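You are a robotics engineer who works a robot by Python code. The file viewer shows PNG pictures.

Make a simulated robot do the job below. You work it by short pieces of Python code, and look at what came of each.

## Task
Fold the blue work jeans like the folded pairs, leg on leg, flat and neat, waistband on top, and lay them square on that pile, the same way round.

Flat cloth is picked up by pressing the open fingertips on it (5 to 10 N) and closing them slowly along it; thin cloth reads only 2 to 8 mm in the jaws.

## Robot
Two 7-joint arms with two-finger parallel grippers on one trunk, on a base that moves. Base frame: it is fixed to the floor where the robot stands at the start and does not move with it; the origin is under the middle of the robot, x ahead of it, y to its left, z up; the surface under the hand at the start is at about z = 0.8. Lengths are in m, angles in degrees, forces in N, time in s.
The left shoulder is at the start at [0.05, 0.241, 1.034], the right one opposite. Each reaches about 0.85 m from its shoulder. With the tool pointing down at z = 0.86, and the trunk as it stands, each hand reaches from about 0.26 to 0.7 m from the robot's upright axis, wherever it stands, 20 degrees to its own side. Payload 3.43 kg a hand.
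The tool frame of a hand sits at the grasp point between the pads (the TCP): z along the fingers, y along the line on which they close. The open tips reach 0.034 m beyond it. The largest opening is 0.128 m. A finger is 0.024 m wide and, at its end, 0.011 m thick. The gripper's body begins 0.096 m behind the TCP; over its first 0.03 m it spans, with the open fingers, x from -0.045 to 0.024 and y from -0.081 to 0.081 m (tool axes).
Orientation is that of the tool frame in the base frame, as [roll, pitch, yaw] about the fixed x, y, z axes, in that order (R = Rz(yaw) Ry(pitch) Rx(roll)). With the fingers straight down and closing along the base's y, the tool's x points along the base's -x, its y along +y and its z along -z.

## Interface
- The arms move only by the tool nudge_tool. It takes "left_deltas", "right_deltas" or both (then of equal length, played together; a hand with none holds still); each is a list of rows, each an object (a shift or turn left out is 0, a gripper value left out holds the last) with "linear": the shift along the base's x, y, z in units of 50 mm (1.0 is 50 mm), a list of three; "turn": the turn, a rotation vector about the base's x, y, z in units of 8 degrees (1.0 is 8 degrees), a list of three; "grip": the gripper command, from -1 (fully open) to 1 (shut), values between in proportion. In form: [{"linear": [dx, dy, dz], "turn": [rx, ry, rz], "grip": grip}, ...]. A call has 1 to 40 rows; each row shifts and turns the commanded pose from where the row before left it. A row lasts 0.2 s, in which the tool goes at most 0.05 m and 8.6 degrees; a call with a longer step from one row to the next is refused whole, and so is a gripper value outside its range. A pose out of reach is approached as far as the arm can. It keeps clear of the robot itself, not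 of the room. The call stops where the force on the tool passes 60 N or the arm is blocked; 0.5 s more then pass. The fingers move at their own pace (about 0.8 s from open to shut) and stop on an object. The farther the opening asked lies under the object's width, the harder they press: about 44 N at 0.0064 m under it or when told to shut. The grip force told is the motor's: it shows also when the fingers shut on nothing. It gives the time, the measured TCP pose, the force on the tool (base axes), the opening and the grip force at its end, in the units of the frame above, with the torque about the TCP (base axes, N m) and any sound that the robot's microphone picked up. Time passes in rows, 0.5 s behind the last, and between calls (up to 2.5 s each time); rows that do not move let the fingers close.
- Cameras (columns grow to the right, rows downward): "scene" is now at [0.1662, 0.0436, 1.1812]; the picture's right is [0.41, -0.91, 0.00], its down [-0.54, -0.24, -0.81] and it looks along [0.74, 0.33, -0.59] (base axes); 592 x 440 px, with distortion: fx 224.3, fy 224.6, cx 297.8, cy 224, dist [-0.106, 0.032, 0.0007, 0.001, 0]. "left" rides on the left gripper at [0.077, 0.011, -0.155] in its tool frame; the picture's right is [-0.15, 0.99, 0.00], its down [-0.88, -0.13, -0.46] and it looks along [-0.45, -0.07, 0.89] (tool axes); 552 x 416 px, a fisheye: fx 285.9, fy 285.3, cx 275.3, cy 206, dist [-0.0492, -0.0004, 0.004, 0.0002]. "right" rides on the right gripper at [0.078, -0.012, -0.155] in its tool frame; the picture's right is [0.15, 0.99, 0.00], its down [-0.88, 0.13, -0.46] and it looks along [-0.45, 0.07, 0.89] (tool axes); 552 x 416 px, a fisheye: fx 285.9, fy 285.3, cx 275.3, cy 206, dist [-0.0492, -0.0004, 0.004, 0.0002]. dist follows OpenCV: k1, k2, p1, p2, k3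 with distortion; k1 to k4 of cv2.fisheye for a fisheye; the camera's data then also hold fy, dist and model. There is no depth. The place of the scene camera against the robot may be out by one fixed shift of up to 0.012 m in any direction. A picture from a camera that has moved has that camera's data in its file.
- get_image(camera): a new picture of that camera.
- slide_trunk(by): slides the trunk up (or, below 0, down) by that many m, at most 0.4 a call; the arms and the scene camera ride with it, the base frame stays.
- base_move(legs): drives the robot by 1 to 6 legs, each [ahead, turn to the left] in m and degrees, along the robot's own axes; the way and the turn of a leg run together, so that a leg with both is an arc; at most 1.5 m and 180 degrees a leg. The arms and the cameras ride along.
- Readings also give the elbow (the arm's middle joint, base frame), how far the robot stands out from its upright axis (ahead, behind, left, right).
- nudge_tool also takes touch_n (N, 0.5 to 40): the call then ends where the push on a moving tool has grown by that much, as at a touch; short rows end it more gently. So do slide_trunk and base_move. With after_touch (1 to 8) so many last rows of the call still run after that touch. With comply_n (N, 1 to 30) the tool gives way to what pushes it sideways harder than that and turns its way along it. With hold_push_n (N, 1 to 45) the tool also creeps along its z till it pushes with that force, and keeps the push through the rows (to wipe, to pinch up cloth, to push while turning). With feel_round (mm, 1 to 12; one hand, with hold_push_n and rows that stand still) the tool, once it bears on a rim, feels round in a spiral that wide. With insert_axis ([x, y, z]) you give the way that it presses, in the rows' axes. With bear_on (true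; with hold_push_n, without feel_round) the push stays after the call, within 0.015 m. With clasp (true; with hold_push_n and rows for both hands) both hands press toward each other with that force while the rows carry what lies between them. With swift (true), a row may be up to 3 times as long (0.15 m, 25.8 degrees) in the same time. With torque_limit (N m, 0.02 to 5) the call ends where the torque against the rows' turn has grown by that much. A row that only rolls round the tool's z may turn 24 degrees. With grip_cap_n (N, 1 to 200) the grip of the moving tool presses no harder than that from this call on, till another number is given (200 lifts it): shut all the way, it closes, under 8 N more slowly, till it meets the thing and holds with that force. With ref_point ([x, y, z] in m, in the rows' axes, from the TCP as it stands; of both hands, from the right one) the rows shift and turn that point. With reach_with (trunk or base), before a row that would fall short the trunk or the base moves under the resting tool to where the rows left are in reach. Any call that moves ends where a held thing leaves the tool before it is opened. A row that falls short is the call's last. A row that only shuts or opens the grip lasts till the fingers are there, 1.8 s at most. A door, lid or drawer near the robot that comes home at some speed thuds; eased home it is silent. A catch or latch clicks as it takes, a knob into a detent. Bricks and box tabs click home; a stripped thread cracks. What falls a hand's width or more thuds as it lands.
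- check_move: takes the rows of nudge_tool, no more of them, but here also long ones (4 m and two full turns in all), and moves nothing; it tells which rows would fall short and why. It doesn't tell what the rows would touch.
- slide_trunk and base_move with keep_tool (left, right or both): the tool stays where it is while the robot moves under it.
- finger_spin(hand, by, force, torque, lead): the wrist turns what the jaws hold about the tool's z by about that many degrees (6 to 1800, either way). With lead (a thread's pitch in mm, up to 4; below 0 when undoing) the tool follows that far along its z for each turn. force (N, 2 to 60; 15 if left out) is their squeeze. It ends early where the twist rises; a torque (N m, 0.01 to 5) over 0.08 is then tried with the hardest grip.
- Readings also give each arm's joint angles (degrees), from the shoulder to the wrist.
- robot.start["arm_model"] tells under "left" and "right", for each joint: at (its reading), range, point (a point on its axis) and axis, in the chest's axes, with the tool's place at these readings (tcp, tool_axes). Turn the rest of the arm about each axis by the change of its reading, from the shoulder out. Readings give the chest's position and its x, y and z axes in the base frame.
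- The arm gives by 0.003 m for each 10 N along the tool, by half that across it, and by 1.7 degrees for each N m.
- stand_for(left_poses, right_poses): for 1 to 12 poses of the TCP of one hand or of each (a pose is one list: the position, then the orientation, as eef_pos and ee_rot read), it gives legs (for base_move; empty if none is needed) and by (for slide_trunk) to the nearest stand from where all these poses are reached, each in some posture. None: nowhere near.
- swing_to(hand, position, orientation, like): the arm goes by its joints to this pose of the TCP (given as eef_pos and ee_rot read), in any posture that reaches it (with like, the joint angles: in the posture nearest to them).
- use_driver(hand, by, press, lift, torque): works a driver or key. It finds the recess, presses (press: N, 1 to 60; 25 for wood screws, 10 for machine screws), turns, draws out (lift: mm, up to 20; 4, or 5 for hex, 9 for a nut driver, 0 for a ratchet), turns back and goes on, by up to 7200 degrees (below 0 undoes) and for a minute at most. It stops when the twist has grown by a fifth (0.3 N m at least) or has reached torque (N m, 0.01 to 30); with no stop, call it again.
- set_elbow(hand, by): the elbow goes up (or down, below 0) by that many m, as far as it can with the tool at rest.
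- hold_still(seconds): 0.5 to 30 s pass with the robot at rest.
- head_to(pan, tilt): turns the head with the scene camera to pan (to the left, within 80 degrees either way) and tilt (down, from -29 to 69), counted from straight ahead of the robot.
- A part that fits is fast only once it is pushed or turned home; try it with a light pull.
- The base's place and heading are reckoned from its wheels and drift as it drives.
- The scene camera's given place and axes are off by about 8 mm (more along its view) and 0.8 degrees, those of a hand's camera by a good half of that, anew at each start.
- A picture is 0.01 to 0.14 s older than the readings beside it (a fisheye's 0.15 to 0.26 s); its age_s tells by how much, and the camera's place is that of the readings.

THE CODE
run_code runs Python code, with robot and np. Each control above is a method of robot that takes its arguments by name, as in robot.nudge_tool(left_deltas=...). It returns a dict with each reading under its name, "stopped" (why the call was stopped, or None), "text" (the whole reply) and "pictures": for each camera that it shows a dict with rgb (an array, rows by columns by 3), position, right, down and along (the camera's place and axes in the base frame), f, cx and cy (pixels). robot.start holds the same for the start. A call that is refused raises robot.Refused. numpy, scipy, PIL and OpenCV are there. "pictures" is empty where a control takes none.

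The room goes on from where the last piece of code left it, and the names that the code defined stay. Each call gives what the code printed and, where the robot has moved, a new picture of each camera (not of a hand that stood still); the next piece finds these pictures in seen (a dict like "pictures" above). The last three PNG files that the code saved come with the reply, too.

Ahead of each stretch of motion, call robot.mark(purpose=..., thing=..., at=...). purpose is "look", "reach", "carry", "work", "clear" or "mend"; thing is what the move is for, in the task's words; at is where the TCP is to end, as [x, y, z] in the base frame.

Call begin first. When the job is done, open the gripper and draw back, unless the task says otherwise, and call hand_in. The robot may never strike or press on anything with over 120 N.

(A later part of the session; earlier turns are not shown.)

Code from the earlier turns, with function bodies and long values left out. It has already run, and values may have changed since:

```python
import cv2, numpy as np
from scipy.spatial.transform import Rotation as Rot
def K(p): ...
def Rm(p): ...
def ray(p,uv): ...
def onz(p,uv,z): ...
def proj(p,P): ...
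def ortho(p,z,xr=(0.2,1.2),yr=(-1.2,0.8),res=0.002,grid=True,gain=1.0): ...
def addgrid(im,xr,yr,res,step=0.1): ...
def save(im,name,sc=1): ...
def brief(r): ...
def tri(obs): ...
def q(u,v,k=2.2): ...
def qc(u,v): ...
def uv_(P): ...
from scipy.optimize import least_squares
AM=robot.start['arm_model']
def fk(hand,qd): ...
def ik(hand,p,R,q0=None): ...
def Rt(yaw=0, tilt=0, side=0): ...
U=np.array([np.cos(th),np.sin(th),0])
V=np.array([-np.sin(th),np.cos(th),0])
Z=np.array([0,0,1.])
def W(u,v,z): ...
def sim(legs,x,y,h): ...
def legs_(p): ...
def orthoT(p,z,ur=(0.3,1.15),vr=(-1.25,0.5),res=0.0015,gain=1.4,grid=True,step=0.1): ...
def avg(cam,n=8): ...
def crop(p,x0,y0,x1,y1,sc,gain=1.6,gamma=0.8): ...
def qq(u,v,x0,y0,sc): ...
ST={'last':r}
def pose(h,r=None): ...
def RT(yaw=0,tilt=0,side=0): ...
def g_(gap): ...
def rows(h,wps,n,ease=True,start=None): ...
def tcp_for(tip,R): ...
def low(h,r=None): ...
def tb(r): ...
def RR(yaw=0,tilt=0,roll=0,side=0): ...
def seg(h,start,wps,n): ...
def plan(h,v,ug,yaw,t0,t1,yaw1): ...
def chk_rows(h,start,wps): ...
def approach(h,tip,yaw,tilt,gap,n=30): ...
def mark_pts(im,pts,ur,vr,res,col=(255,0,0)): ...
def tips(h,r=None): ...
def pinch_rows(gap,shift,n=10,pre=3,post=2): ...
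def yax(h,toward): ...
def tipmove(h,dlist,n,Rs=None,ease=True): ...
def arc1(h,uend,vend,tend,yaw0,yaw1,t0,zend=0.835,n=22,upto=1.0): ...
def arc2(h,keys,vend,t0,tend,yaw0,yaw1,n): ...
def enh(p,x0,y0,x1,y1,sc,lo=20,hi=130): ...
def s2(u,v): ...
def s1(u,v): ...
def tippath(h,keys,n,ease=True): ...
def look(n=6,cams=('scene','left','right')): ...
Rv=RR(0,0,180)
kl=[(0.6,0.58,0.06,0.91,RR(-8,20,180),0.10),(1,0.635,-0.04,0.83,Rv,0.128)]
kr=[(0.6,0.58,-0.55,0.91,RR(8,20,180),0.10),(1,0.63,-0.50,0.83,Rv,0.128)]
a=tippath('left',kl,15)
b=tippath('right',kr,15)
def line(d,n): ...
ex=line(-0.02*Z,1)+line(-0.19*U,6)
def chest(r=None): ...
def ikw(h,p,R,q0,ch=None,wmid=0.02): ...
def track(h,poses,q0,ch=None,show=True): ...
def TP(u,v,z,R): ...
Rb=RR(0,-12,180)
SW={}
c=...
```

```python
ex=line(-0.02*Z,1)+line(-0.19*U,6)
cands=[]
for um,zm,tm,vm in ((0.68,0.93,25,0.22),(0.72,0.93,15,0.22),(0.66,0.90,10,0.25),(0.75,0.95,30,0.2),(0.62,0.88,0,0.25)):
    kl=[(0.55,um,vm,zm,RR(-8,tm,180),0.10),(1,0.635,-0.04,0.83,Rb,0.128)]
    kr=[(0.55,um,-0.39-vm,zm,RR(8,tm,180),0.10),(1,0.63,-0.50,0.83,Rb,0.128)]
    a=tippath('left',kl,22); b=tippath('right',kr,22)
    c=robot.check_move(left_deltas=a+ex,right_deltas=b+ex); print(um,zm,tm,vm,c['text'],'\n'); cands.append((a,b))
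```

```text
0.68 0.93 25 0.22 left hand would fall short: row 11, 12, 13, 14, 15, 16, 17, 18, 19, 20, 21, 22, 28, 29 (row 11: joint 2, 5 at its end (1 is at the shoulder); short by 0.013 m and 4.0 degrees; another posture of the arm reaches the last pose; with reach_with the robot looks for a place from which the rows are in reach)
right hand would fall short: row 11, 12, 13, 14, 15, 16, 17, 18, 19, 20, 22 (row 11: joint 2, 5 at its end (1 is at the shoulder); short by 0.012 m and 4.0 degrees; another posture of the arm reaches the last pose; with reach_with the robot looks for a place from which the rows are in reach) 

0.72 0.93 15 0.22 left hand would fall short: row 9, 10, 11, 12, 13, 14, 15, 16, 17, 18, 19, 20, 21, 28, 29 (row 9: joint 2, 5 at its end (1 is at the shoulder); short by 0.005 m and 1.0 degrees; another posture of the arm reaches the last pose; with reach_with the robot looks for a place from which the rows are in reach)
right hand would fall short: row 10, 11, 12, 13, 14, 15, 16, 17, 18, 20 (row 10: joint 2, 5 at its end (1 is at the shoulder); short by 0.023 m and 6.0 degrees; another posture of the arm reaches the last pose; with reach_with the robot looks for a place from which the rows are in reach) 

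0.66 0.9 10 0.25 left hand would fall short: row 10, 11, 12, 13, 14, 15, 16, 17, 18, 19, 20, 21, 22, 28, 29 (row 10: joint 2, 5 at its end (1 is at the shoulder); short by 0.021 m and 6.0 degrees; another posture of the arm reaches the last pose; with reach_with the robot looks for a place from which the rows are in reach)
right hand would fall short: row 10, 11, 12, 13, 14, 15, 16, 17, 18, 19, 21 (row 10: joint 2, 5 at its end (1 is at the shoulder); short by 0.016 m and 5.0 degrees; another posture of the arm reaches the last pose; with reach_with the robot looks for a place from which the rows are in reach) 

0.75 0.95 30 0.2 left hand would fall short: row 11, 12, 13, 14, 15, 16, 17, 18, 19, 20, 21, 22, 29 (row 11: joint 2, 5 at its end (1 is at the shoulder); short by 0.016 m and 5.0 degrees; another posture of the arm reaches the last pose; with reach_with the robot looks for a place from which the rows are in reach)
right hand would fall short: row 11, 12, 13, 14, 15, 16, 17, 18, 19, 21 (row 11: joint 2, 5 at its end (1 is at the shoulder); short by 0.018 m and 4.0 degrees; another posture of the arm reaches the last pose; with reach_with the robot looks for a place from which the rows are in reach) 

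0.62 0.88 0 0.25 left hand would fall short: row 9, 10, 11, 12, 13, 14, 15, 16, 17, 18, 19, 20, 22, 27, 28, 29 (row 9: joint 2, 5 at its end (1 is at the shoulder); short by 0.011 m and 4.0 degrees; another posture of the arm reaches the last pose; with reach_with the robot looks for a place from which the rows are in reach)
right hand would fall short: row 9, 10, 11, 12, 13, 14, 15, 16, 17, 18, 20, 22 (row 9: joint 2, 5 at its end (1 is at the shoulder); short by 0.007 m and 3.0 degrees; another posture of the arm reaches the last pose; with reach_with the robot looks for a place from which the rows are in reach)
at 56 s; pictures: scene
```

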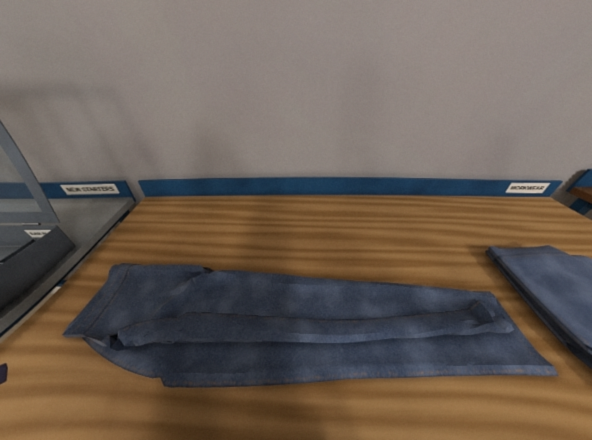

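```python
c0,A0=chest()
def swingpath(h,q1,qa=None):
    qa=np.array(ST['last'][h+'_joint angles']) if qa is None else qa; T=[]
    for s in np.linspace(0,1,13):
        pp,RR_,pts=fk(h,qa+(q1-qa)*s); T.append(uv_(c0+A0@(pp+0.034*RR_[:,2]))[0])
    return np.array(T)
for h,vs,sg in (('left',(0.2,0.08),1),('right',(-0.6,-0.5),-1)):
    for v in vs:
        for u,z,tilt in ((0.66,0.98,45),(0.70,1.0,45),(0.66,1.0,30),(0.7,0.96,55)):
            p,R=TP(u,v,z,RR(-sg*10,tilt,180)); q1,e,er=ikw(h,p,R,[80,75,-105,125,-110,30,30],wmid=0.003); T=swingpath(h,q1)
            print(h,u,v,z,tilt,q1.round().astype(int).tolist(),'err',round(e,1),'min z',T[:,2].min(),'len',np.linalg.norm(np.diff(T,axis=0),axis=1).sum().round(2))
```

```text
left 0.66 0.2 0.98 45 [92, 100, -87, 127, -103, 52, 22] err 0.0 min z 0.903 len 0.29
left 0.7 0.2 1.0 45 [96, 92, -87, 120, -101, 55, 22] err 0.0 min z 0.897 len 0.35
left 0.66 0.2 1.0 30 [102, 87, -85, 116, -92, 76, 20] err 0.0 min z 0.878 len 0.38
left 0.7 0.2 0.96 55 [89, 98, -95, 125, -119, 33, 31] err 0.0 min z 0.893 len 0.3
left 0.66 0.08 0.98 45 [97, 83, -91, 139, -120, 63, 54] err 0.0 min z 0.872 len 0.36
left 0.7 0.08 1.0 45 [100, 77, -91, 130, -116, 63, 50] err 0.0 min z 0.869 len 0.4
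left 0.66 0.08 1.0 30 [108, 72, -91, 126, -98, 78, 45] err 0.0 min z 0.86 len 0.43
left 0.7 0.08 0.96 55 [87, 83, -94, 136, -143, 51, 64] err 0.0 min z 0.85 len 0.39
right 0.66 -0.6 0.98 45 [92, 100, -87, 126, -102, 52, 21] err 0.0 min z 0.887 len 0.29
right 0.7 -0.6 1.0 45 [96, 92, -87, 119, -100, 55, 20] err 0.0 min z 0.879 len 0.35
right 0.66 -0.6 1.0 30 [102, 87, -86, 115, -92, 76, 19] err 0.0 min z 0.858 len 0.38
right 0.7 -0.6 0.96 55 [88, 98, -95, 124, -117, 32, 29] err 0.0 min z 0.88 len 0.3
right 0.66 -0.5 0.98 45 [96, 88, -90, 137, -117, 60, 47] err 0.0 min z 0.864 len 0.35
right 0.7 -0.5 1.0 45 [99, 81, -90, 129, -113, 61, 44] err 0.0 min z 0.859 len 0.4
right 0.66 -0.5 1.0 30 [106, 76, -90, 124, -97, 77, 40] err 0.0 min z 0.845 len 0.42
right 0.7 -0.5 0.96 55 [88, 87, -95, 134, -140, 46, 58] err 0.0 min z 0.847 len 0.38
at 56 s; pictures: none, as the robot has not moved
```

```python
def eul(R): return Rot.from_matrix(R).as_euler('xyz',degrees=True).round(2).tolist()
for h,v,sg in (('left',0.2,1),('right',-0.6,-1)):
    p,R=TP(0.69,v,0.96,RR(-sg*10,52,180)); q1,e,er=ikw(h,p,R,[88,98,-95,125,-115,35,30],wmid=0.003)
    robot.mark(purpose='mend',thing='turned-back edge of the top leg',at=p.round(3).tolist())
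    try:
        r=robot.swing_to(hand=h,position=p.tolist(),orientation=eul(R),like=q1.round(1).tolist()); tb(r)
    except robot.Refused as e_: print(h,'refused',e_)
kl=[(0.6,0.665,0.03,0.895,RR(-3,10,180),0.10),(1,0.635,-0.04,0.83,Rb,0.128)]
kr=[(0.6,0.665,-0.53,0.895,RR(3,10,180),0.10),(1,0.63,-0.50,0.83,Rb,0.128)]
a=tippath('left',kl,14); b=tippath('right',kr,14)
c=robot.check_move(left_deltas=a+ex,right_deltas=b+ex); print(c['text'])
if 'every row' in c['text']:
    robot.mark(purpose='mend',thing='turned-back edge of the top leg',at=tcp_for(W(0.63,-0.5,0.81),Rb).round(3).tolist())
    r=robot.nudge_tool(left_deltas=a,right_deltas=b); tb(r)
    r=robot.nudge_tool(left_deltas=line(-0.03*Z,10),right_deltas=line(-0.03*Z,10),touch_n=5); tb(r)
```

```text
stopped: None t 58.9
  left tip uvz [0.6897 0.2003 0.96  ] F [-3.0, 0.3, 2.1] gap 0.06 gf 0.1 q [86.6, 99.0, -91.2, 125.3, -113.9, 37.2, 28.3] elbow [0.141, 0.383, 1.148]
  right tip uvz [ 0.4595 -0.6507  0.9449] F [-0.3, 0.3, -0.4] gap 0.06 gf 0.0 q [-1.7, 139.1, -86.1, 125.7, -117.7, -64.6, 13.9] elbow [0.344, -0.607, 1.368]
  chest [0.2112, -0.1632, 1.1469] base [0.2112, -0.1624, 9.5]
stopped: None t 62.4
  left tip uvz [0.6897 0.2002 0.9601] F [-1.5, -0.3, 3.3] gap 0.06 gf 0.0 q [86.5, 99.0, -91.2, 125.4, -114.0, 37.1, 28.3] elbow [0.141, 0.383, 1.148]
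  right tip uvz [ 0.6899 -0.6     0.9602] F [0.0, -0.4, -0.8] gap 0.06 gf 0.1 q [85.5, 98.7, -90.1, 124.1, -112.1, 36.7, 26.2] elbow [0.325, -0.702, 1.149]
  chest [0.2112, -0.1632, 1.1469] base [0.2112, -0.1624, 9.5]
every row is in reach
stopped: None t 65.7
  left tip uvz [ 0.6351 -0.0403  0.8296] F [-2.7, 0.1, 1.9] gap 0.1258 gf 0.1 q [84.7, 32.1, -92.1, 86.6, -84.5, 92.0, 54.4] elbow [0.464, 0.274, 1.122]
  right tip uvz [ 0.6294 -0.5001  0.8298] F [1.2, -0.1, -0.6] gap 0.126 gf 0.0 q [85.7, 51.2, -93.6, 89.4, -85.7, 92.5, 37.8] elbow [0.545, -0.584, 1.131]
  chest [0.2111, -0.1633, 1.1484] base [0.2112, -0.1624, 9.5]
   ["left joints allow a turn about the tool's z of: [220.0, -120.0]", "right joints allow a turn about the tool's z of: [130.0, -210.0]"]
stopped: stopped in row 10 (left hand): the force on the tool changed by as much as was asked; the commanded pose now lies on the row's line, as far along as the tool got t 68.1
  left tip uvz [ 0.6352 -0.0403  0.8085] F [-2.0, 0.9, 5.2] gap 0.1258 gf 0.0 q [82.7, 31.8, -93.0, 85.8, -86.1, 89.9, 53.8] elbow [0.464, 0.272, 1.112]
  right tip uvz [ 0.6303 -0.4998  0.8082] F [1.3, -1.3, 1.5] gap 0.1258 gf 0.1 q [83.4, 50.6, -94.1, 88.4, -87.1, 90.0, 37.2] elbow [0.546, -0.582, 1.123]
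  chest [0.2109, -0.1632, 1.1484] base [0.2112, -0.1624, 9.5]
   ["left joints allow a turn about the tool's z of: [220.0, -120.0]", "right joints allow a turn about the tool's z of: [130.0, -200.0]", "stopped in row 10 (left hand): the force on the tool changed by as much as was asked; the commanded pose now lies on the row's line, as far along as the tool got"]
at 68 s; pictures: scene, right, left
```

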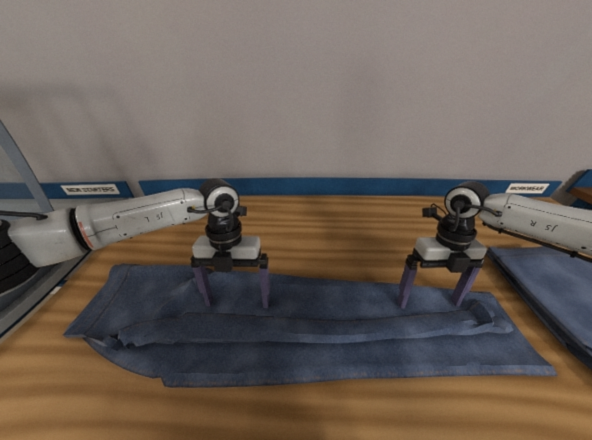

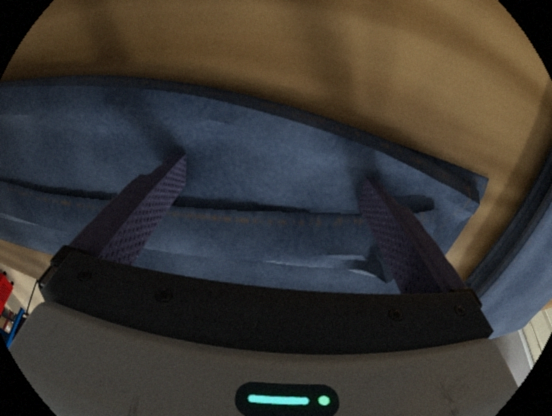

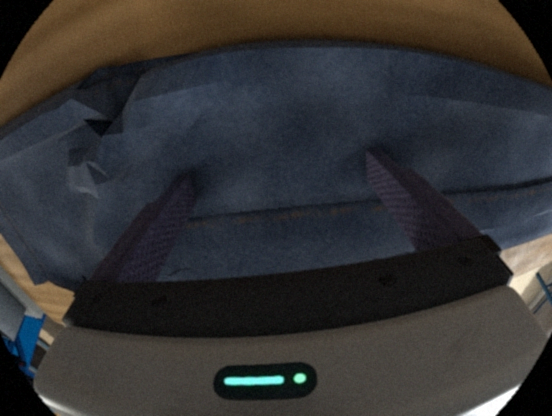

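```python
sw=[{'linear':(W(-0.004,0,0.003)/0.05).tolist()}]+line(-0.186*U,14)+[{'linear':(W(-0.004,0,0.012)/0.05).tolist()},{'linear':(W(0,0,0.025)/0.05).tolist()}]
c=robot.check_move(left_deltas=sw,right_deltas=sw); print(c['text'])
robot.mark(purpose='mend',thing='brush out the turned-back edge of the top leg',at=(pose('right')[0]+W(-0.194,0,0.04)).round(3).tolist())
r=robot.nudge_tool(left_deltas=sw,right_deltas=sw); tb(r)
P11=look()
save(np.vstack([enh(P11['scene'],20,240,320,400,4.5),enh(P11['scene'],280,240,580,400,4.5)]),'c.png')
save(np.vstack([orthoT(P11['left'],0.808,vr=(-0.4,0.4),ur=(0.40,0.8),res=0.0007,gain=2.2,step=0.05),orthoT(P11['right'],0.808,vr=(-0.85,-0.05),ur=(0.40,0.8),res=0.0007,gain=1.9,step=0.05)]),'o1.png')
```

```text
every row is in reach
stopped: None t 72.0
  left tip uvz [ 0.4412 -0.0392  0.8478] F [0.2, -0.4, 1.7] gap 0.1258 gf 0.0 q [84.0, 47.1, -91.9, 132.8, -85.4, 89.3, 85.5] elbow [0.406, 0.331, 1.124]
  right tip uvz [ 0.4357 -0.4994  0.8477] F [1.4, 1.0, -0.3] gap 0.126 gf 0.0 q [82.4, 78.6, -90.4, 134.9, -86.7, 92.0, 55.9] elbow [0.429, -0.675, 1.138]
  chest [0.2112, -0.1632, 1.1486] base [0.2112, -0.1624, 9.5]
   ["left joints allow a turn about the tool's z of: [250.0, -80.0]", "right joints allow a turn about the tool's z of: [110.0, -220.0]"]
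at 72 s; pictures: scene, right, left, c.png, o1.png
```

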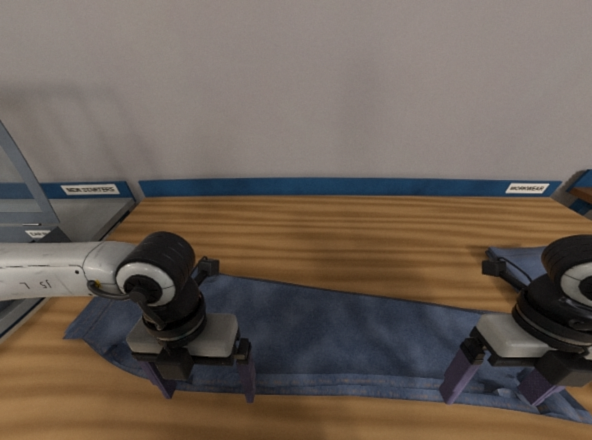

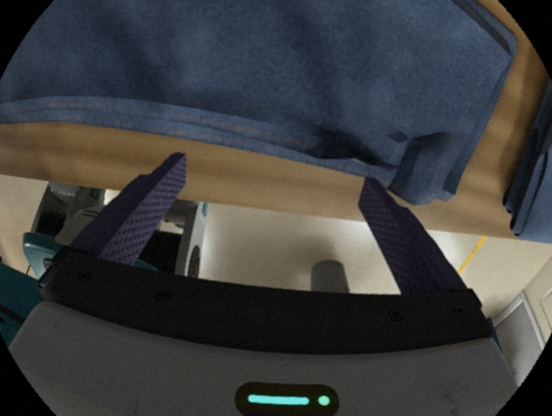

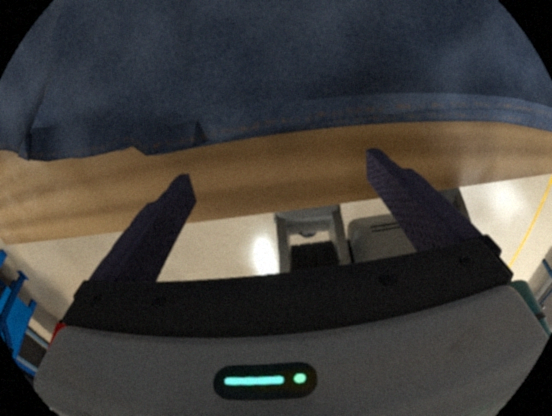

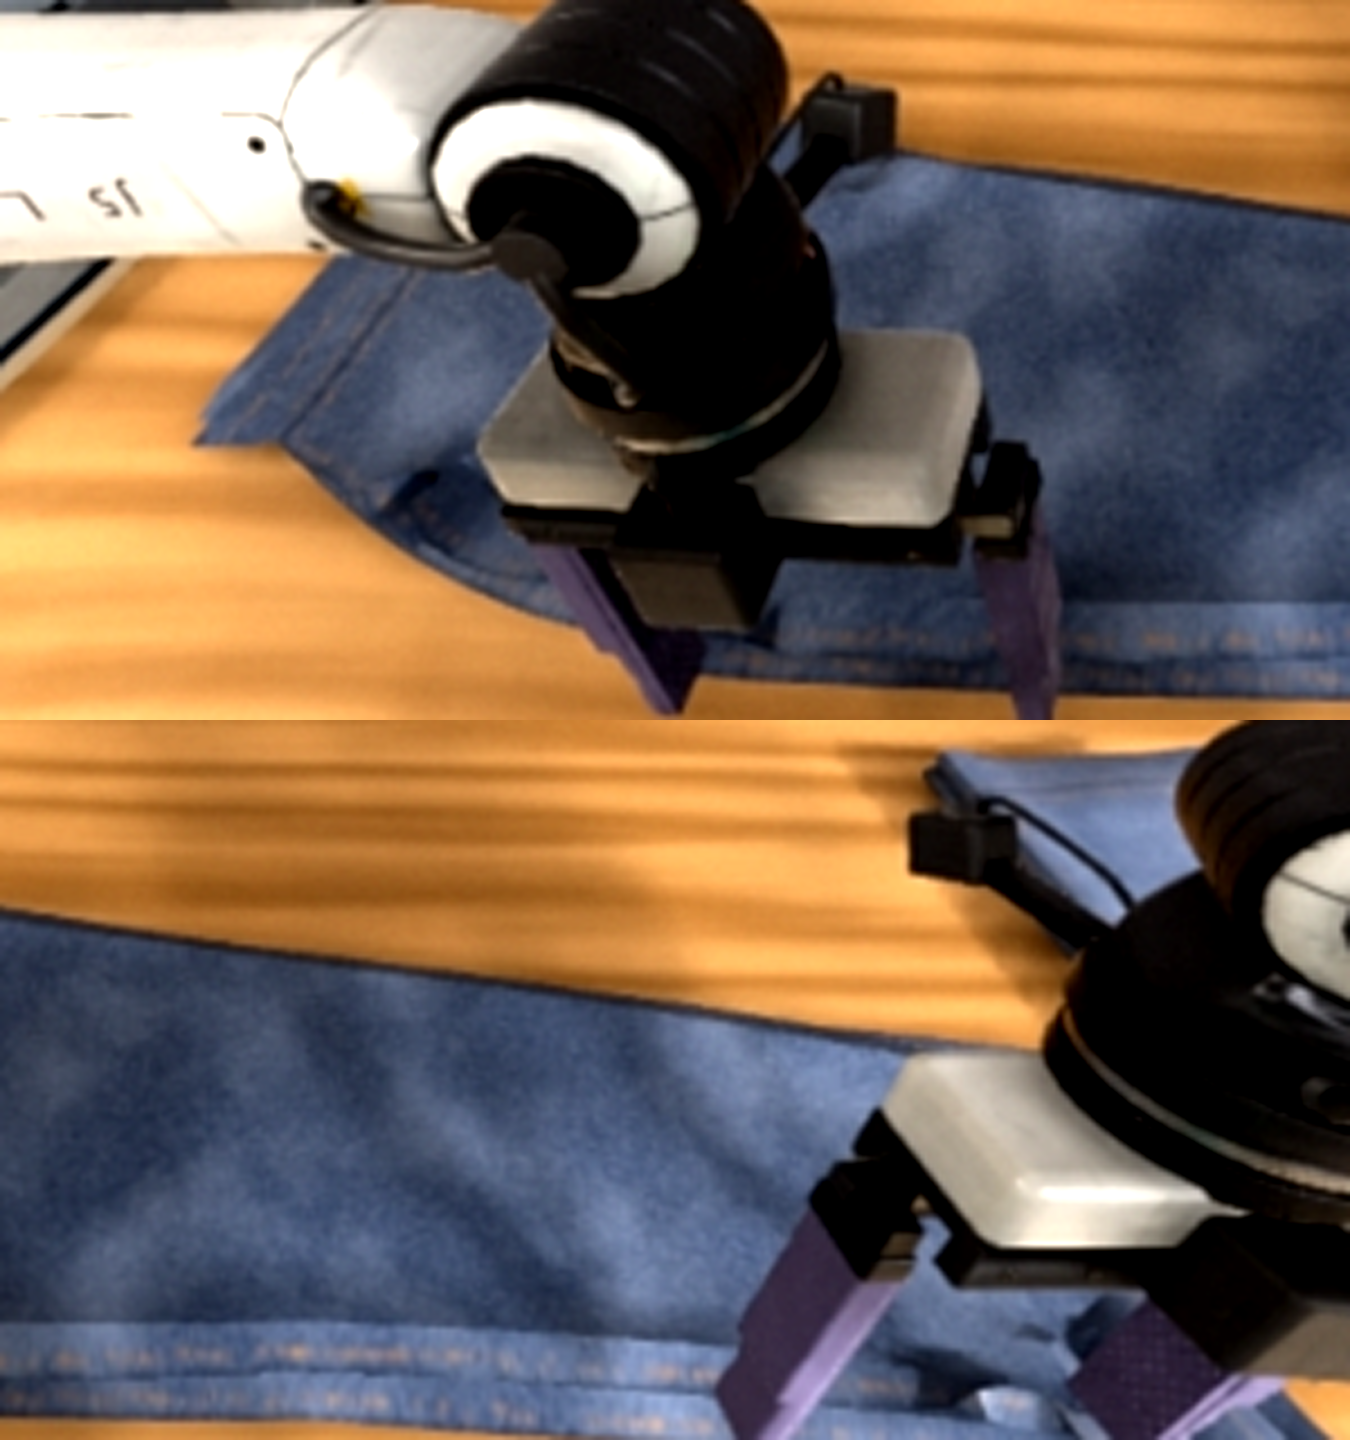

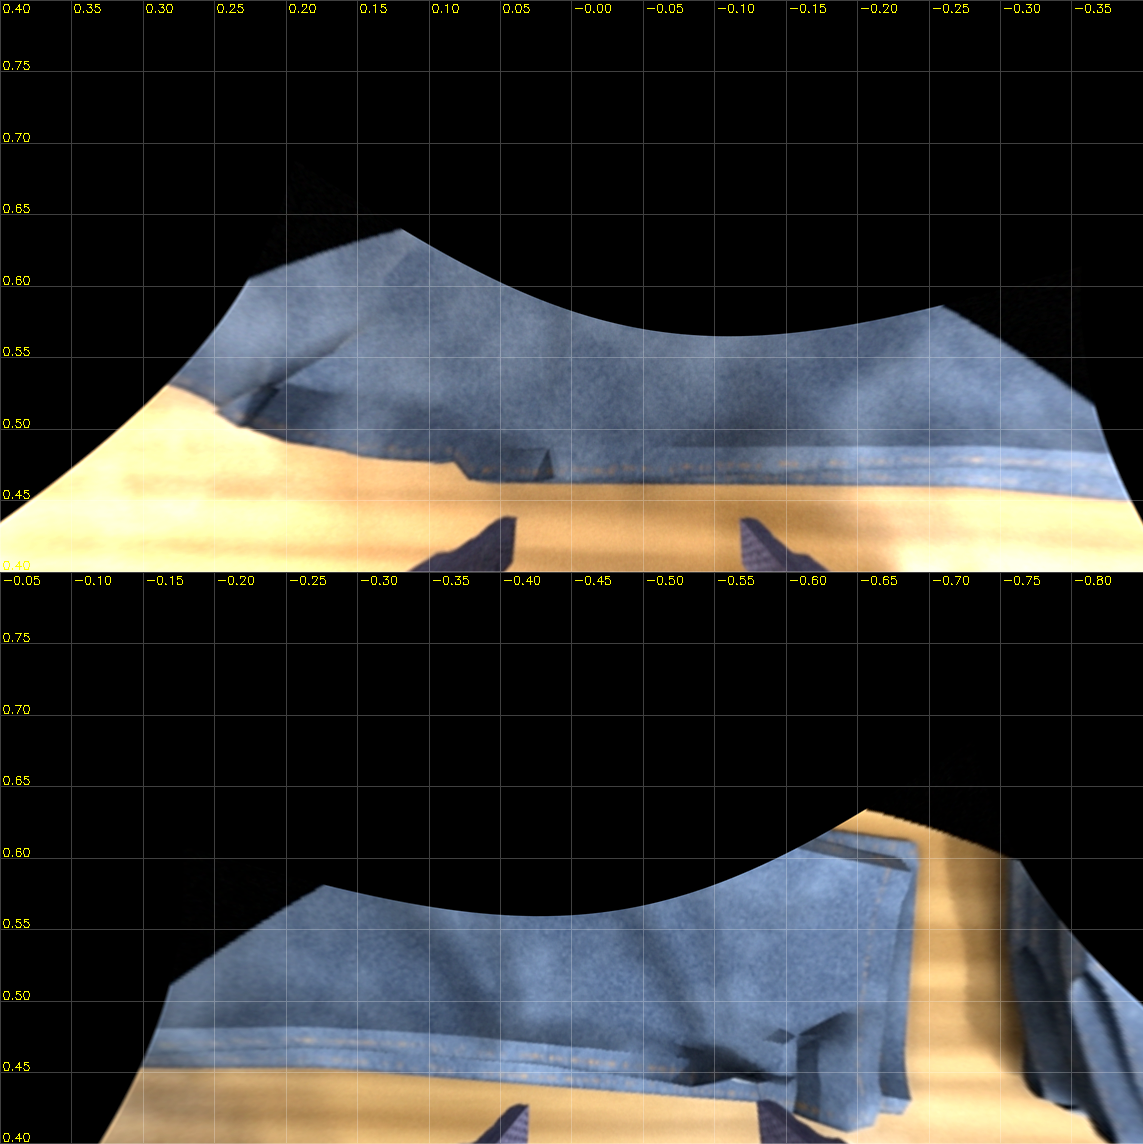

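```python
Rh=RR(-4,0,180)
kl=[(0.4,0.50,0.08,0.91,None),(1,0.63,0.29,0.93,RR(0,0,180),0.062)]
kr=[(0.5,0.47,-0.57,0.875,None),(1,0.515,-0.635,0.875,Rh,0.062)]
a=tippath('left',kl,13); b=tippath('right',kr,13)
c=robot.check_move(left_deltas=a,right_deltas=b); print(c['text'])
if 'every row' in c['text']:
    robot.mark(purpose='reach',thing='hems of the blue work jeans',at=tcp_for(W(*kr[-1][1:4]),Rh).round(3).tolist())
    r=robot.nudge_tool(left_deltas=a,right_deltas=b); tb(r)
    P12=look()
    save(orthoT(P12['scene'],0.81,vr=(-0.8,0.45),ur=(0.38,0.82),res=0.001,gain=1.9,step=0.05),'o1.png')
    save(np.hstack([orthoT(P12['left'],0.81,vr=(0.0,0.45),ur=(0.40,0.8),res=0.0007,gain=2.2,step=0.05),orthoT(P12['right'],0.81,vr=(-0.85,-0.4),ur=(0.40,0.8),res=0.0007,gain=1.9,step=0.05)]),'o2.png')
```

```text
every row is in reach
stopped: None t 75.2
  left tip uvz [0.6299 0.2898 0.9296] F [-0.2, -0.6, 0.5] gap 0.0616 gf 0.1 q [92.6, 73.9, -84.0, 86.3, -89.5, 98.7, 12.4] elbow [0.276, 0.389, 1.155]
  right tip uvz [ 0.5151 -0.6358  0.8749] F [-0.3, -0.7, -0.5] gap 0.0624 gf 0.1 q [83.8, 92.1, -84.7, 118.3, -90.4, 89.5, 30.1] elbow [0.36, -0.698, 1.149]
  chest [0.211, -0.1632, 1.1484] base [0.2112, -0.1624, 9.5]
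   ["left joints allow a turn about the tool's z of: [180.0, -150.0]", "right joints allow a turn about the tool's z of: [140.0, -200.0]"]
at 75 s; pictures: scene, right, left, o1.png, o2.png
```

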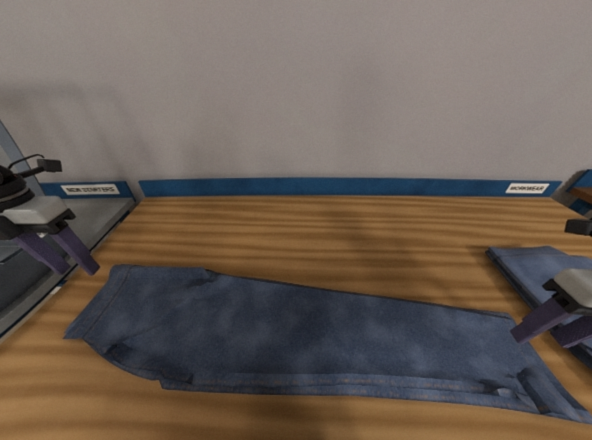

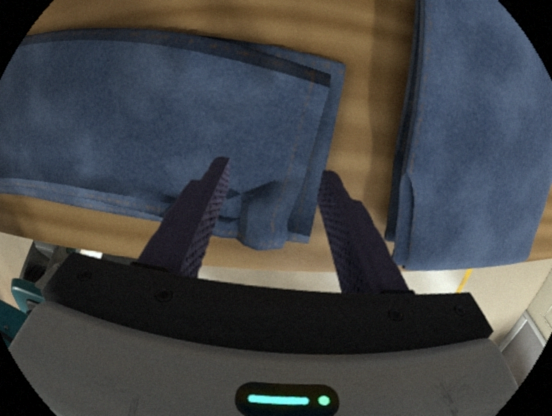

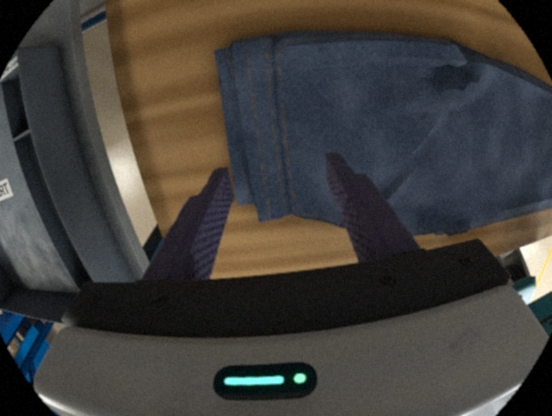

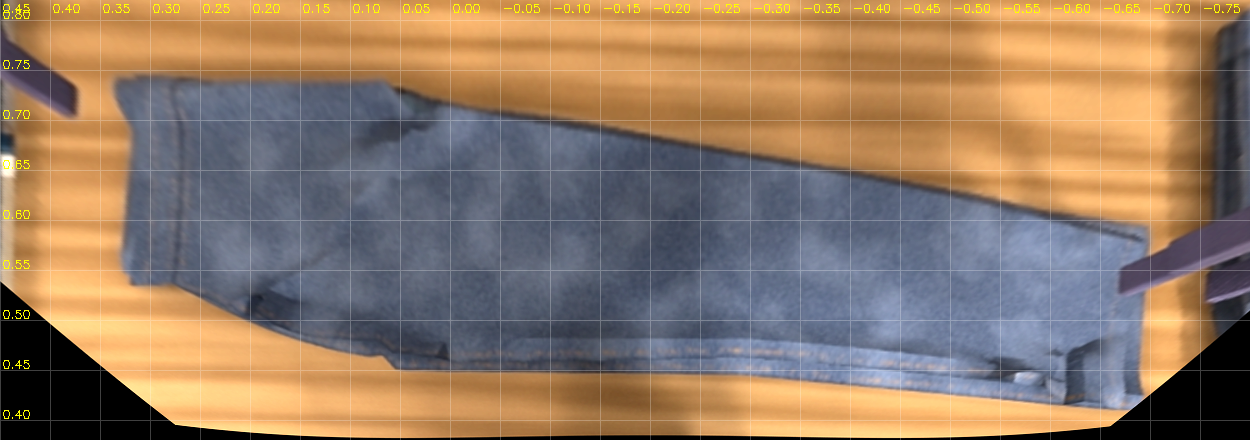

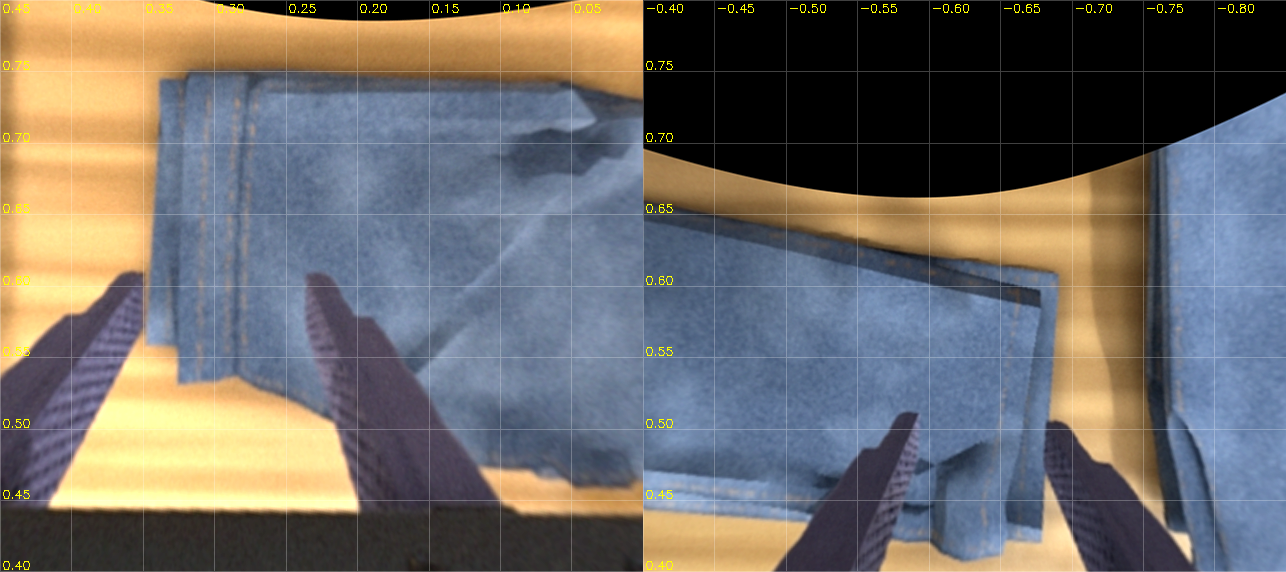

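```python
kl=[(0.7,0.605,0.185,0.84,None),(1,0.60,0.18,0.815,None)]
kr=[(0.7,0.475,-0.54,0.835,None),(1,0.472,-0.535,0.815,None)]
a=tippath('left',kl,7); b=tippath('right',kr,7)
a+=line(W(0,0.006,-0.0075),2)+line(W(0,0.115,0),9)+line(W(0.004,0.004,0.015),1)
b+=line(W(0,-0.006,-0.0065),2)+line(W(-0.012,-0.105,0),9)+line(W(0.004,-0.002,0.015),1)
a+=line(W(0.036,-0.02,0.06),3); b+=line(W(0.05,0.015,0.03),3)
c=robot.check_move(left_deltas=a,right_deltas=b); print(c['text'])
if 'every row' in c['text']:
    robot.mark(purpose='work',thing='smooth the top leg of the blue work jeans',at=tcp_for(W(0.514,-0.633,0.853),Rh).round(3).tolist())
    r=robot.nudge_tool(left_deltas=a,right_deltas=b); tb(r)
    P12=look()
    save(orthoT(P12['scene'],0.81,vr=(-0.8,0.45),ur=(0.38,0.82),res=0.001,gain=1.9,step=0.05),'o1.png')
    save(np.hstack([orthoT(P12['left'],0.81,vr=(0.0,0.45),ur=(0.40,0.8),res=0.0007,gain=2.2,step=0.05),orthoT(P12['right'],0.81,vr=(-0.85,-0.4),ur=(0.40,0.8),res=0.0007,gain=1.9,step=0.05)]),'o2.png')
```

```text
every row is in reach
stopped: None t 80.0
  left tip uvz [0.6398 0.2846 0.8829] F [-1.6, -0.2, 0.9] gap 0.0616 gf 0.0 q [87.4, 72.5, -85.9, 85.4, -90.6, 91.8, 12.9] elbow [0.283, 0.387, 1.145]
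  right tip uvz [ 0.5145 -0.6322  0.8534] F [0.6, -0.2, -0.7] gap 0.0624 gf 0.1 q [85.1, 91.6, -90.1, 118.6, -92.4, 85.9, 30.9] elbow [0.363, -0.697, 1.148]
  chest [0.211, -0.1632, 1.1485] base [0.2112, -0.1624, 9.5]
   ["left joints allow a turn about the tool's z of: [180.0, -150.0]", "right joints allow a turn about the tool's z of: [140.0, -200.0]"]
at 80 s; pictures: scene, right, left, o1.png, o2.png
```

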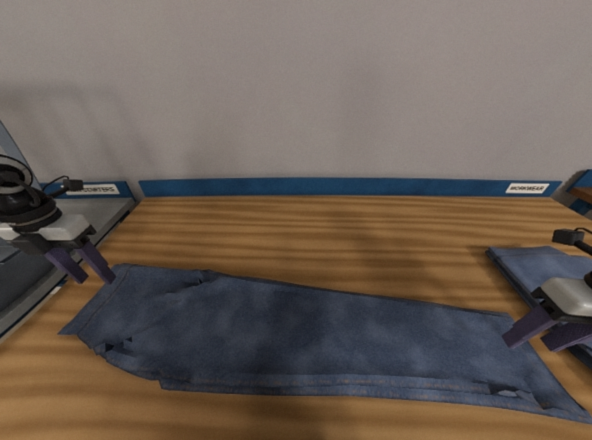

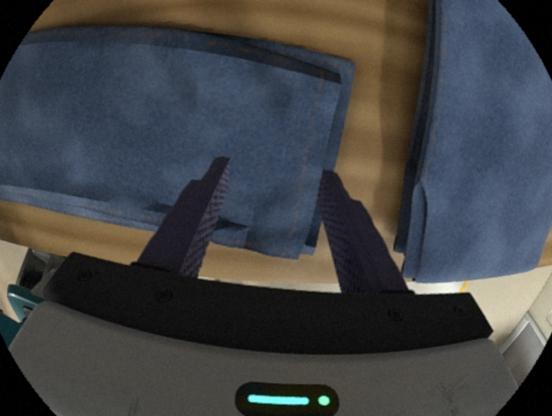

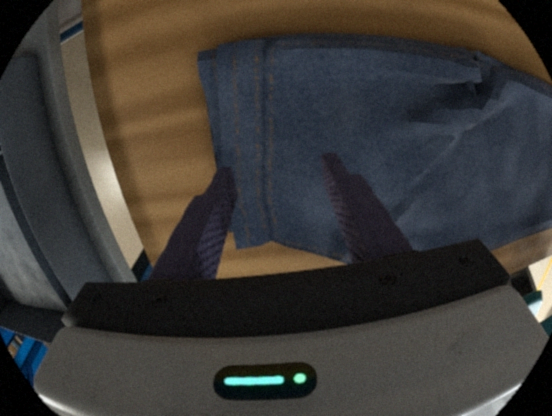

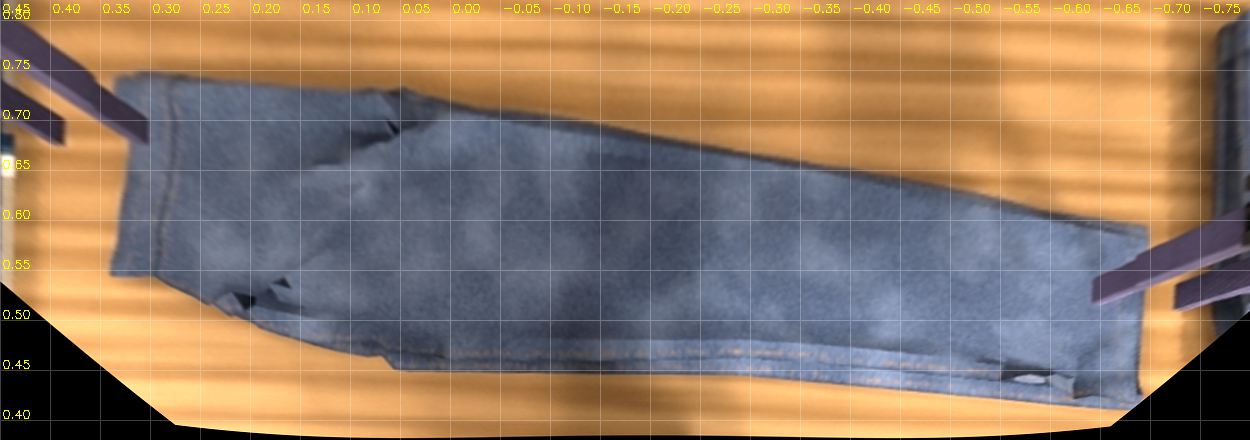

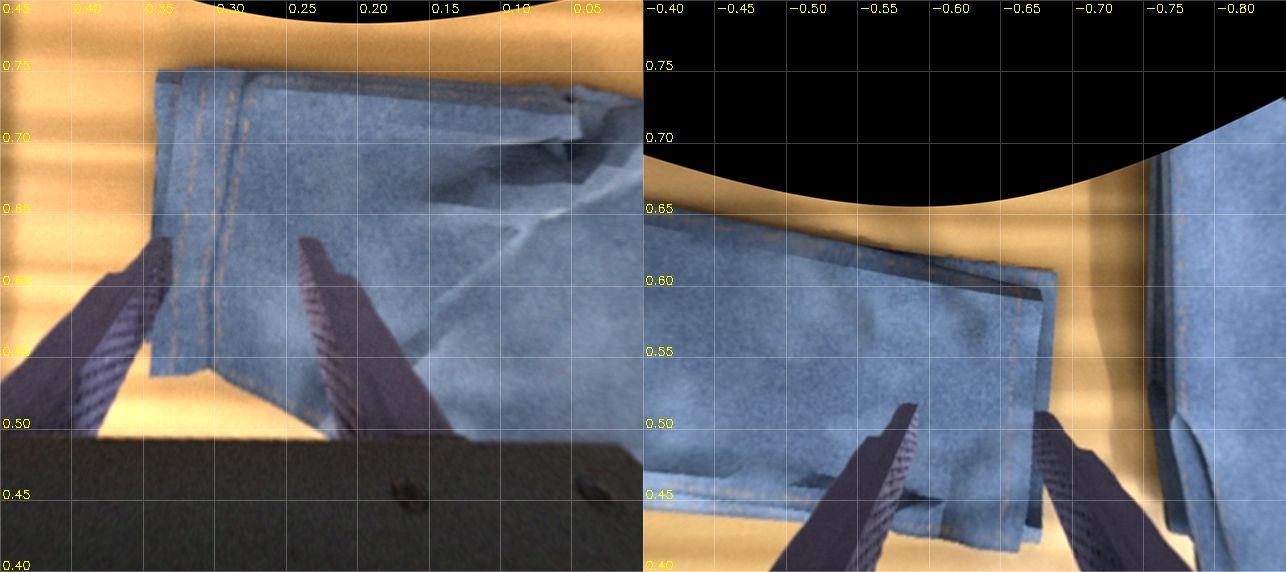

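```python
a=tippath('right',[(1,0.513,-0.631,0.82,RR(-3,0,180))],3)
robot.mark(purpose='reach',thing='hems of the blue work jeans',at=tcp_for(W(0.513,-0.631,0.806),Rh).round(3).tolist())
r=robot.nudge_tool(right_deltas=a); 
r=robot.nudge_tool(right_deltas=line(-0.021*Z,7),touch_n=5); tb(r)
robot.mark(purpose='work',thing='pinch both hems',at=(pose('right')[0]+0.029*V).round(3).tolist())
r=robot.nudge_tool(right_deltas=pinch_rows(0.062,0.029*yax('right',V)),hold_push_n=9); tb(r)
```

```text
stopped: stopped in row 7 (right hand): the force on the tool changed by as much as was asked; the commanded pose now lies on the row's line, as far along as the tool got t 82.8
  left tip uvz [0.6395 0.2848 0.8823] F [-1.1, -0.3, 1.4] gap 0.0616 gf 0.1 q [87.4, 72.5, -85.9, 85.5, -90.6, 91.7, 12.9] elbow [0.283, 0.387, 1.145]
  right tip uvz [ 0.5131 -0.6314  0.8067] F [-0.3, -1.0, 1.6] gap 0.0624 gf 0.0 q [79.5, 90.9, -93.7, 117.6, -96.6, 77.1, 30.4] elbow [0.366, -0.696, 1.144]
  chest [0.2109, -0.163, 1.1485] base [0.2112, -0.1624, 9.5]
   ["right joints allow a turn about the tool's z of: [140.0, -200.0]", "stopped in row 7 (right hand): the force on the tool changed by as much as was asked; the commanded pose now lies on the row's line, as far along as the tool got"]
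stopped: None t 86.0
  left tip uvz [0.6395 0.2848 0.8825] F [-0.4, -0.2, 1.2] gap 0.0616 gf 0.0 q [87.4, 72.5, -85.9, 85.5, -90.6, 91.7, 12.9] elbow [0.283, 0.387, 1.145]
  right tip uvz [ 0.5154 -0.6036  0.8054] F [0.3, -4.2, 8.6] gap 0.0114 gf 43.4 q [78.7, 87.8, -93.1, 120.6, -98.2, 77.9, 37.0] elbow [0.382, -0.692, 1.141]
  chest [0.2107, -0.1631, 1.1485] base [0.2112, -0.1624, 9.5]
   ["right joints allow a turn about the tool's z of: [130.0, -200.0]"]
at 86 s; pictures: scene, right
```

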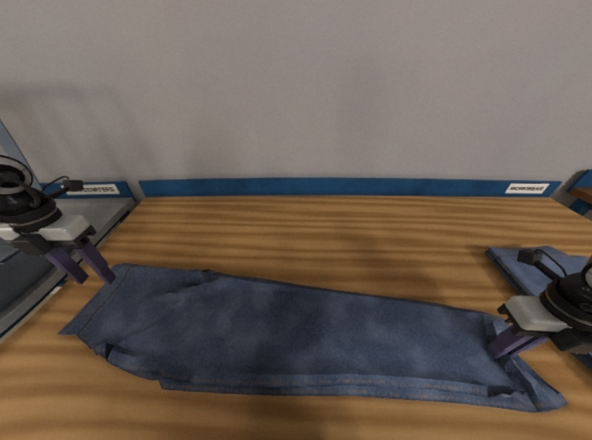

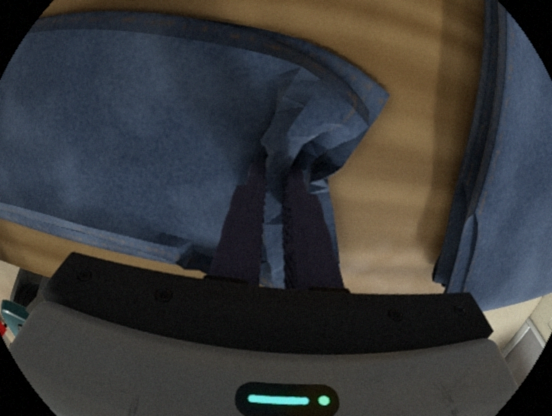

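```python
def RS(side,yaw=-3,tilt=0,roll=180): return RR(yaw,tilt,roll,side)
def ua(v): return 0.5154+0.049*(v+0.6036)
kr=[(0.14,ua(-0.59),-0.59,0.855,RS(0)),(0.35,ua(-0.53),-0.53,0.935,RS(-5)),(0.55,ua(-0.44),-0.44,0.99,RS(-18)),(0.75,ua(-0.34),-0.34,0.985,RS(-33)),(1,ua(-0.24),-0.24,0.925,RS(-47))]
b=tippath('right',kr,20)
c=robot.check_move(right_deltas=b+line(W(0.003,0.07,-0.085),4)); print(c['text'])
if 'every row' in c['text']:
    robot.mark(purpose='work',thing='fold the hems up toward the hip',at=tcp_for(W(*kr[-1][1:4]),kr[-1][4]).round(3).tolist())
    r=robot.nudge_tool(right_deltas=b); tb(r)
    P13=look(cams=('scene','right'))
    save(enh(P13['scene'],180,220,500,420,4),'c.png')
```

```text
right hand would fall short: row 20, 21, 22, 23, 24 (row 20: the arm would meet the robot's body; short by 0.008 m and 1.0 degrees; no clear posture reaches the last pose from here; it does with the tool turned by [30.0, 4.0, 0.0] degrees about the base axes; with reach_with the robot looks for a place from which the rows are in reach)
at 86 s; pictures: scene
```

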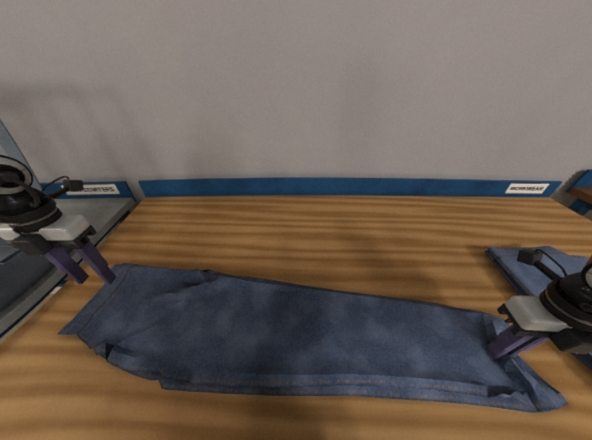

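```python
def hemkeys(se,te=0):
    return [(0.11,ua(-0.59),-0.59,0.855,RS(0)),(0.28,ua(-0.53),-0.53,0.935,RS(0.1*se)),(0.45,ua(-0.44),-0.44,0.99,RS(0.35*se,tilt=0.3*te)),(0.6,ua(-0.34),-0.34,0.985,RS(0.65*se,tilt=0.6*te)),(0.8,ua(-0.24),-0.24,0.925,RS(0.9*se,tilt=0.9*te)),(1,ua(-0.17),-0.17,0.838,RS(se,tilt=te))]
for se,te in ((0,0),(-15,0),(-22,0),(-28,0),(-35,0),(-28,-12),(-35,-15),(-28,12)):
    c=robot.check_move(right_deltas=tippath('right',hemkeys(se,te),24)); print(se,te,c['text'][:150])
```

```text
0 0 every row is in reach
-15 0 every row is in reach
-22 0 every row is in reach
-28 0 every row is in reach
-35 0 right hand would fall short: row 22, 23, 24 (row 22: the arm would meet the robot's body; short by 0.006 m and 0.0 degrees; no clear posture reaches t
-28 -12 every row is in reach
-35 -15 right hand would fall short: row 22, 23, 24 (row 22: the arm would meet the robot's body; short by 0.013 m and 0.0 degrees; no clear posture reaches t
-28 12 every row is in reach
at 86 s; pictures: scene
```

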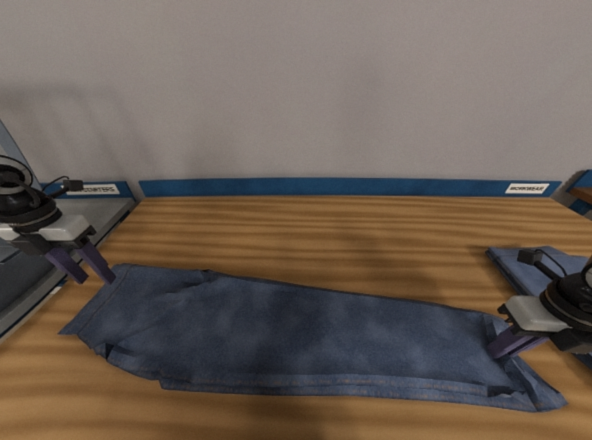

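```python
kr=hemkeys(-28); kr[-1]=(1,ua(-0.185),-0.185,0.85,RS(-28))
b=tippath('right',kr,23)
robot.mark(purpose='work',thing='fold the hems up toward the hip',at=tcp_for(W(*kr[-1][1:4]),kr[-1][4]).round(3).tolist())
r=robot.nudge_tool(right_deltas=b); tb(r)
P13=look(cams=('scene','right'))
save(enh(P13['scene'],160,240,480,430,4),'c.png')
save(np.vstack([orthoT(P13['scene'],0.812,vr=(-0.6,0.1),ur=(0.38,0.8),res=0.0007,gain=1.9,step=0.05),orthoT(P13['right'],0.812,vr=(-0.6,0.1),ur=(0.38,0.8),res=0.0007,gain=1.9,step=0.05)]),'o2.png')
```

```text
Traceback (most recent call last):
  File "code39", line 3, in <module>
    b=tippath('right',kr,23)
  File "code21", line 7, in tippath
    return rows(h,w,n,ease)
  File "code9", line 30, in rows
    assert ml<=1 and mt<=1.07,(ml,mt)
           ^^^^^^^^^^^^^^^^^^
AssertionError: (np.float64(1.0057827448808216), np.float64(0.4863920100083882))
at 86 s; pictures: none, as the robot has not moved
```

```python
b=tippath('right',kr,26)
robot.mark(purpose='work',thing='fold the hems up toward the hip',at=tcp_for(W(*kr[-1][1:4]),kr[-1][4]).round(3).tolist())
r=robot.nudge_tool(right_deltas=b); tb(r)
P13=look(cams=('scene','right'))
save(enh(P13['scene'],160,240,480,430,4),'c.png')
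save(np.vstack([orthoT(P13['scene'],0.812,vr=(-0.6,0.1),ur=(0.38,0.8),res=0.0007,gain=1.9,step=0.05),orthoT(P13['right'],0.812,vr=(-0.6,0.1),ur=(0.38,0.8),res=0.0007,gain=1.9,step=0.05)]),'o2.png')
```

```text
stopped: None t 91.8
  left tip uvz [0.6397 0.2846 0.8824] F [-3.0, -0.5, -0.6] gap 0.0616 gf 0.2 q [87.4, 72.6, -85.9, 85.5, -90.7, 91.7, 12.9] elbow [0.283, 0.387, 1.145]
  right tip uvz [ 0.5355 -0.1838  0.8463] F [0.5, -1.9, -0.8] gap 0.0084 gf 44.4 q [99.3, -14.8, -111.1, 79.4, -74.5, 96.4, 92.2] elbow [0.572, -0.248, 1.189]
  chest [0.2112, -0.1632, 1.1487] base [0.2112, -0.1624, 9.5]
   ["right joints allow a turn about the tool's z of: [80.0, -260.0]"]
at 92 s; pictures: scene, right, c.png, o2.png
```

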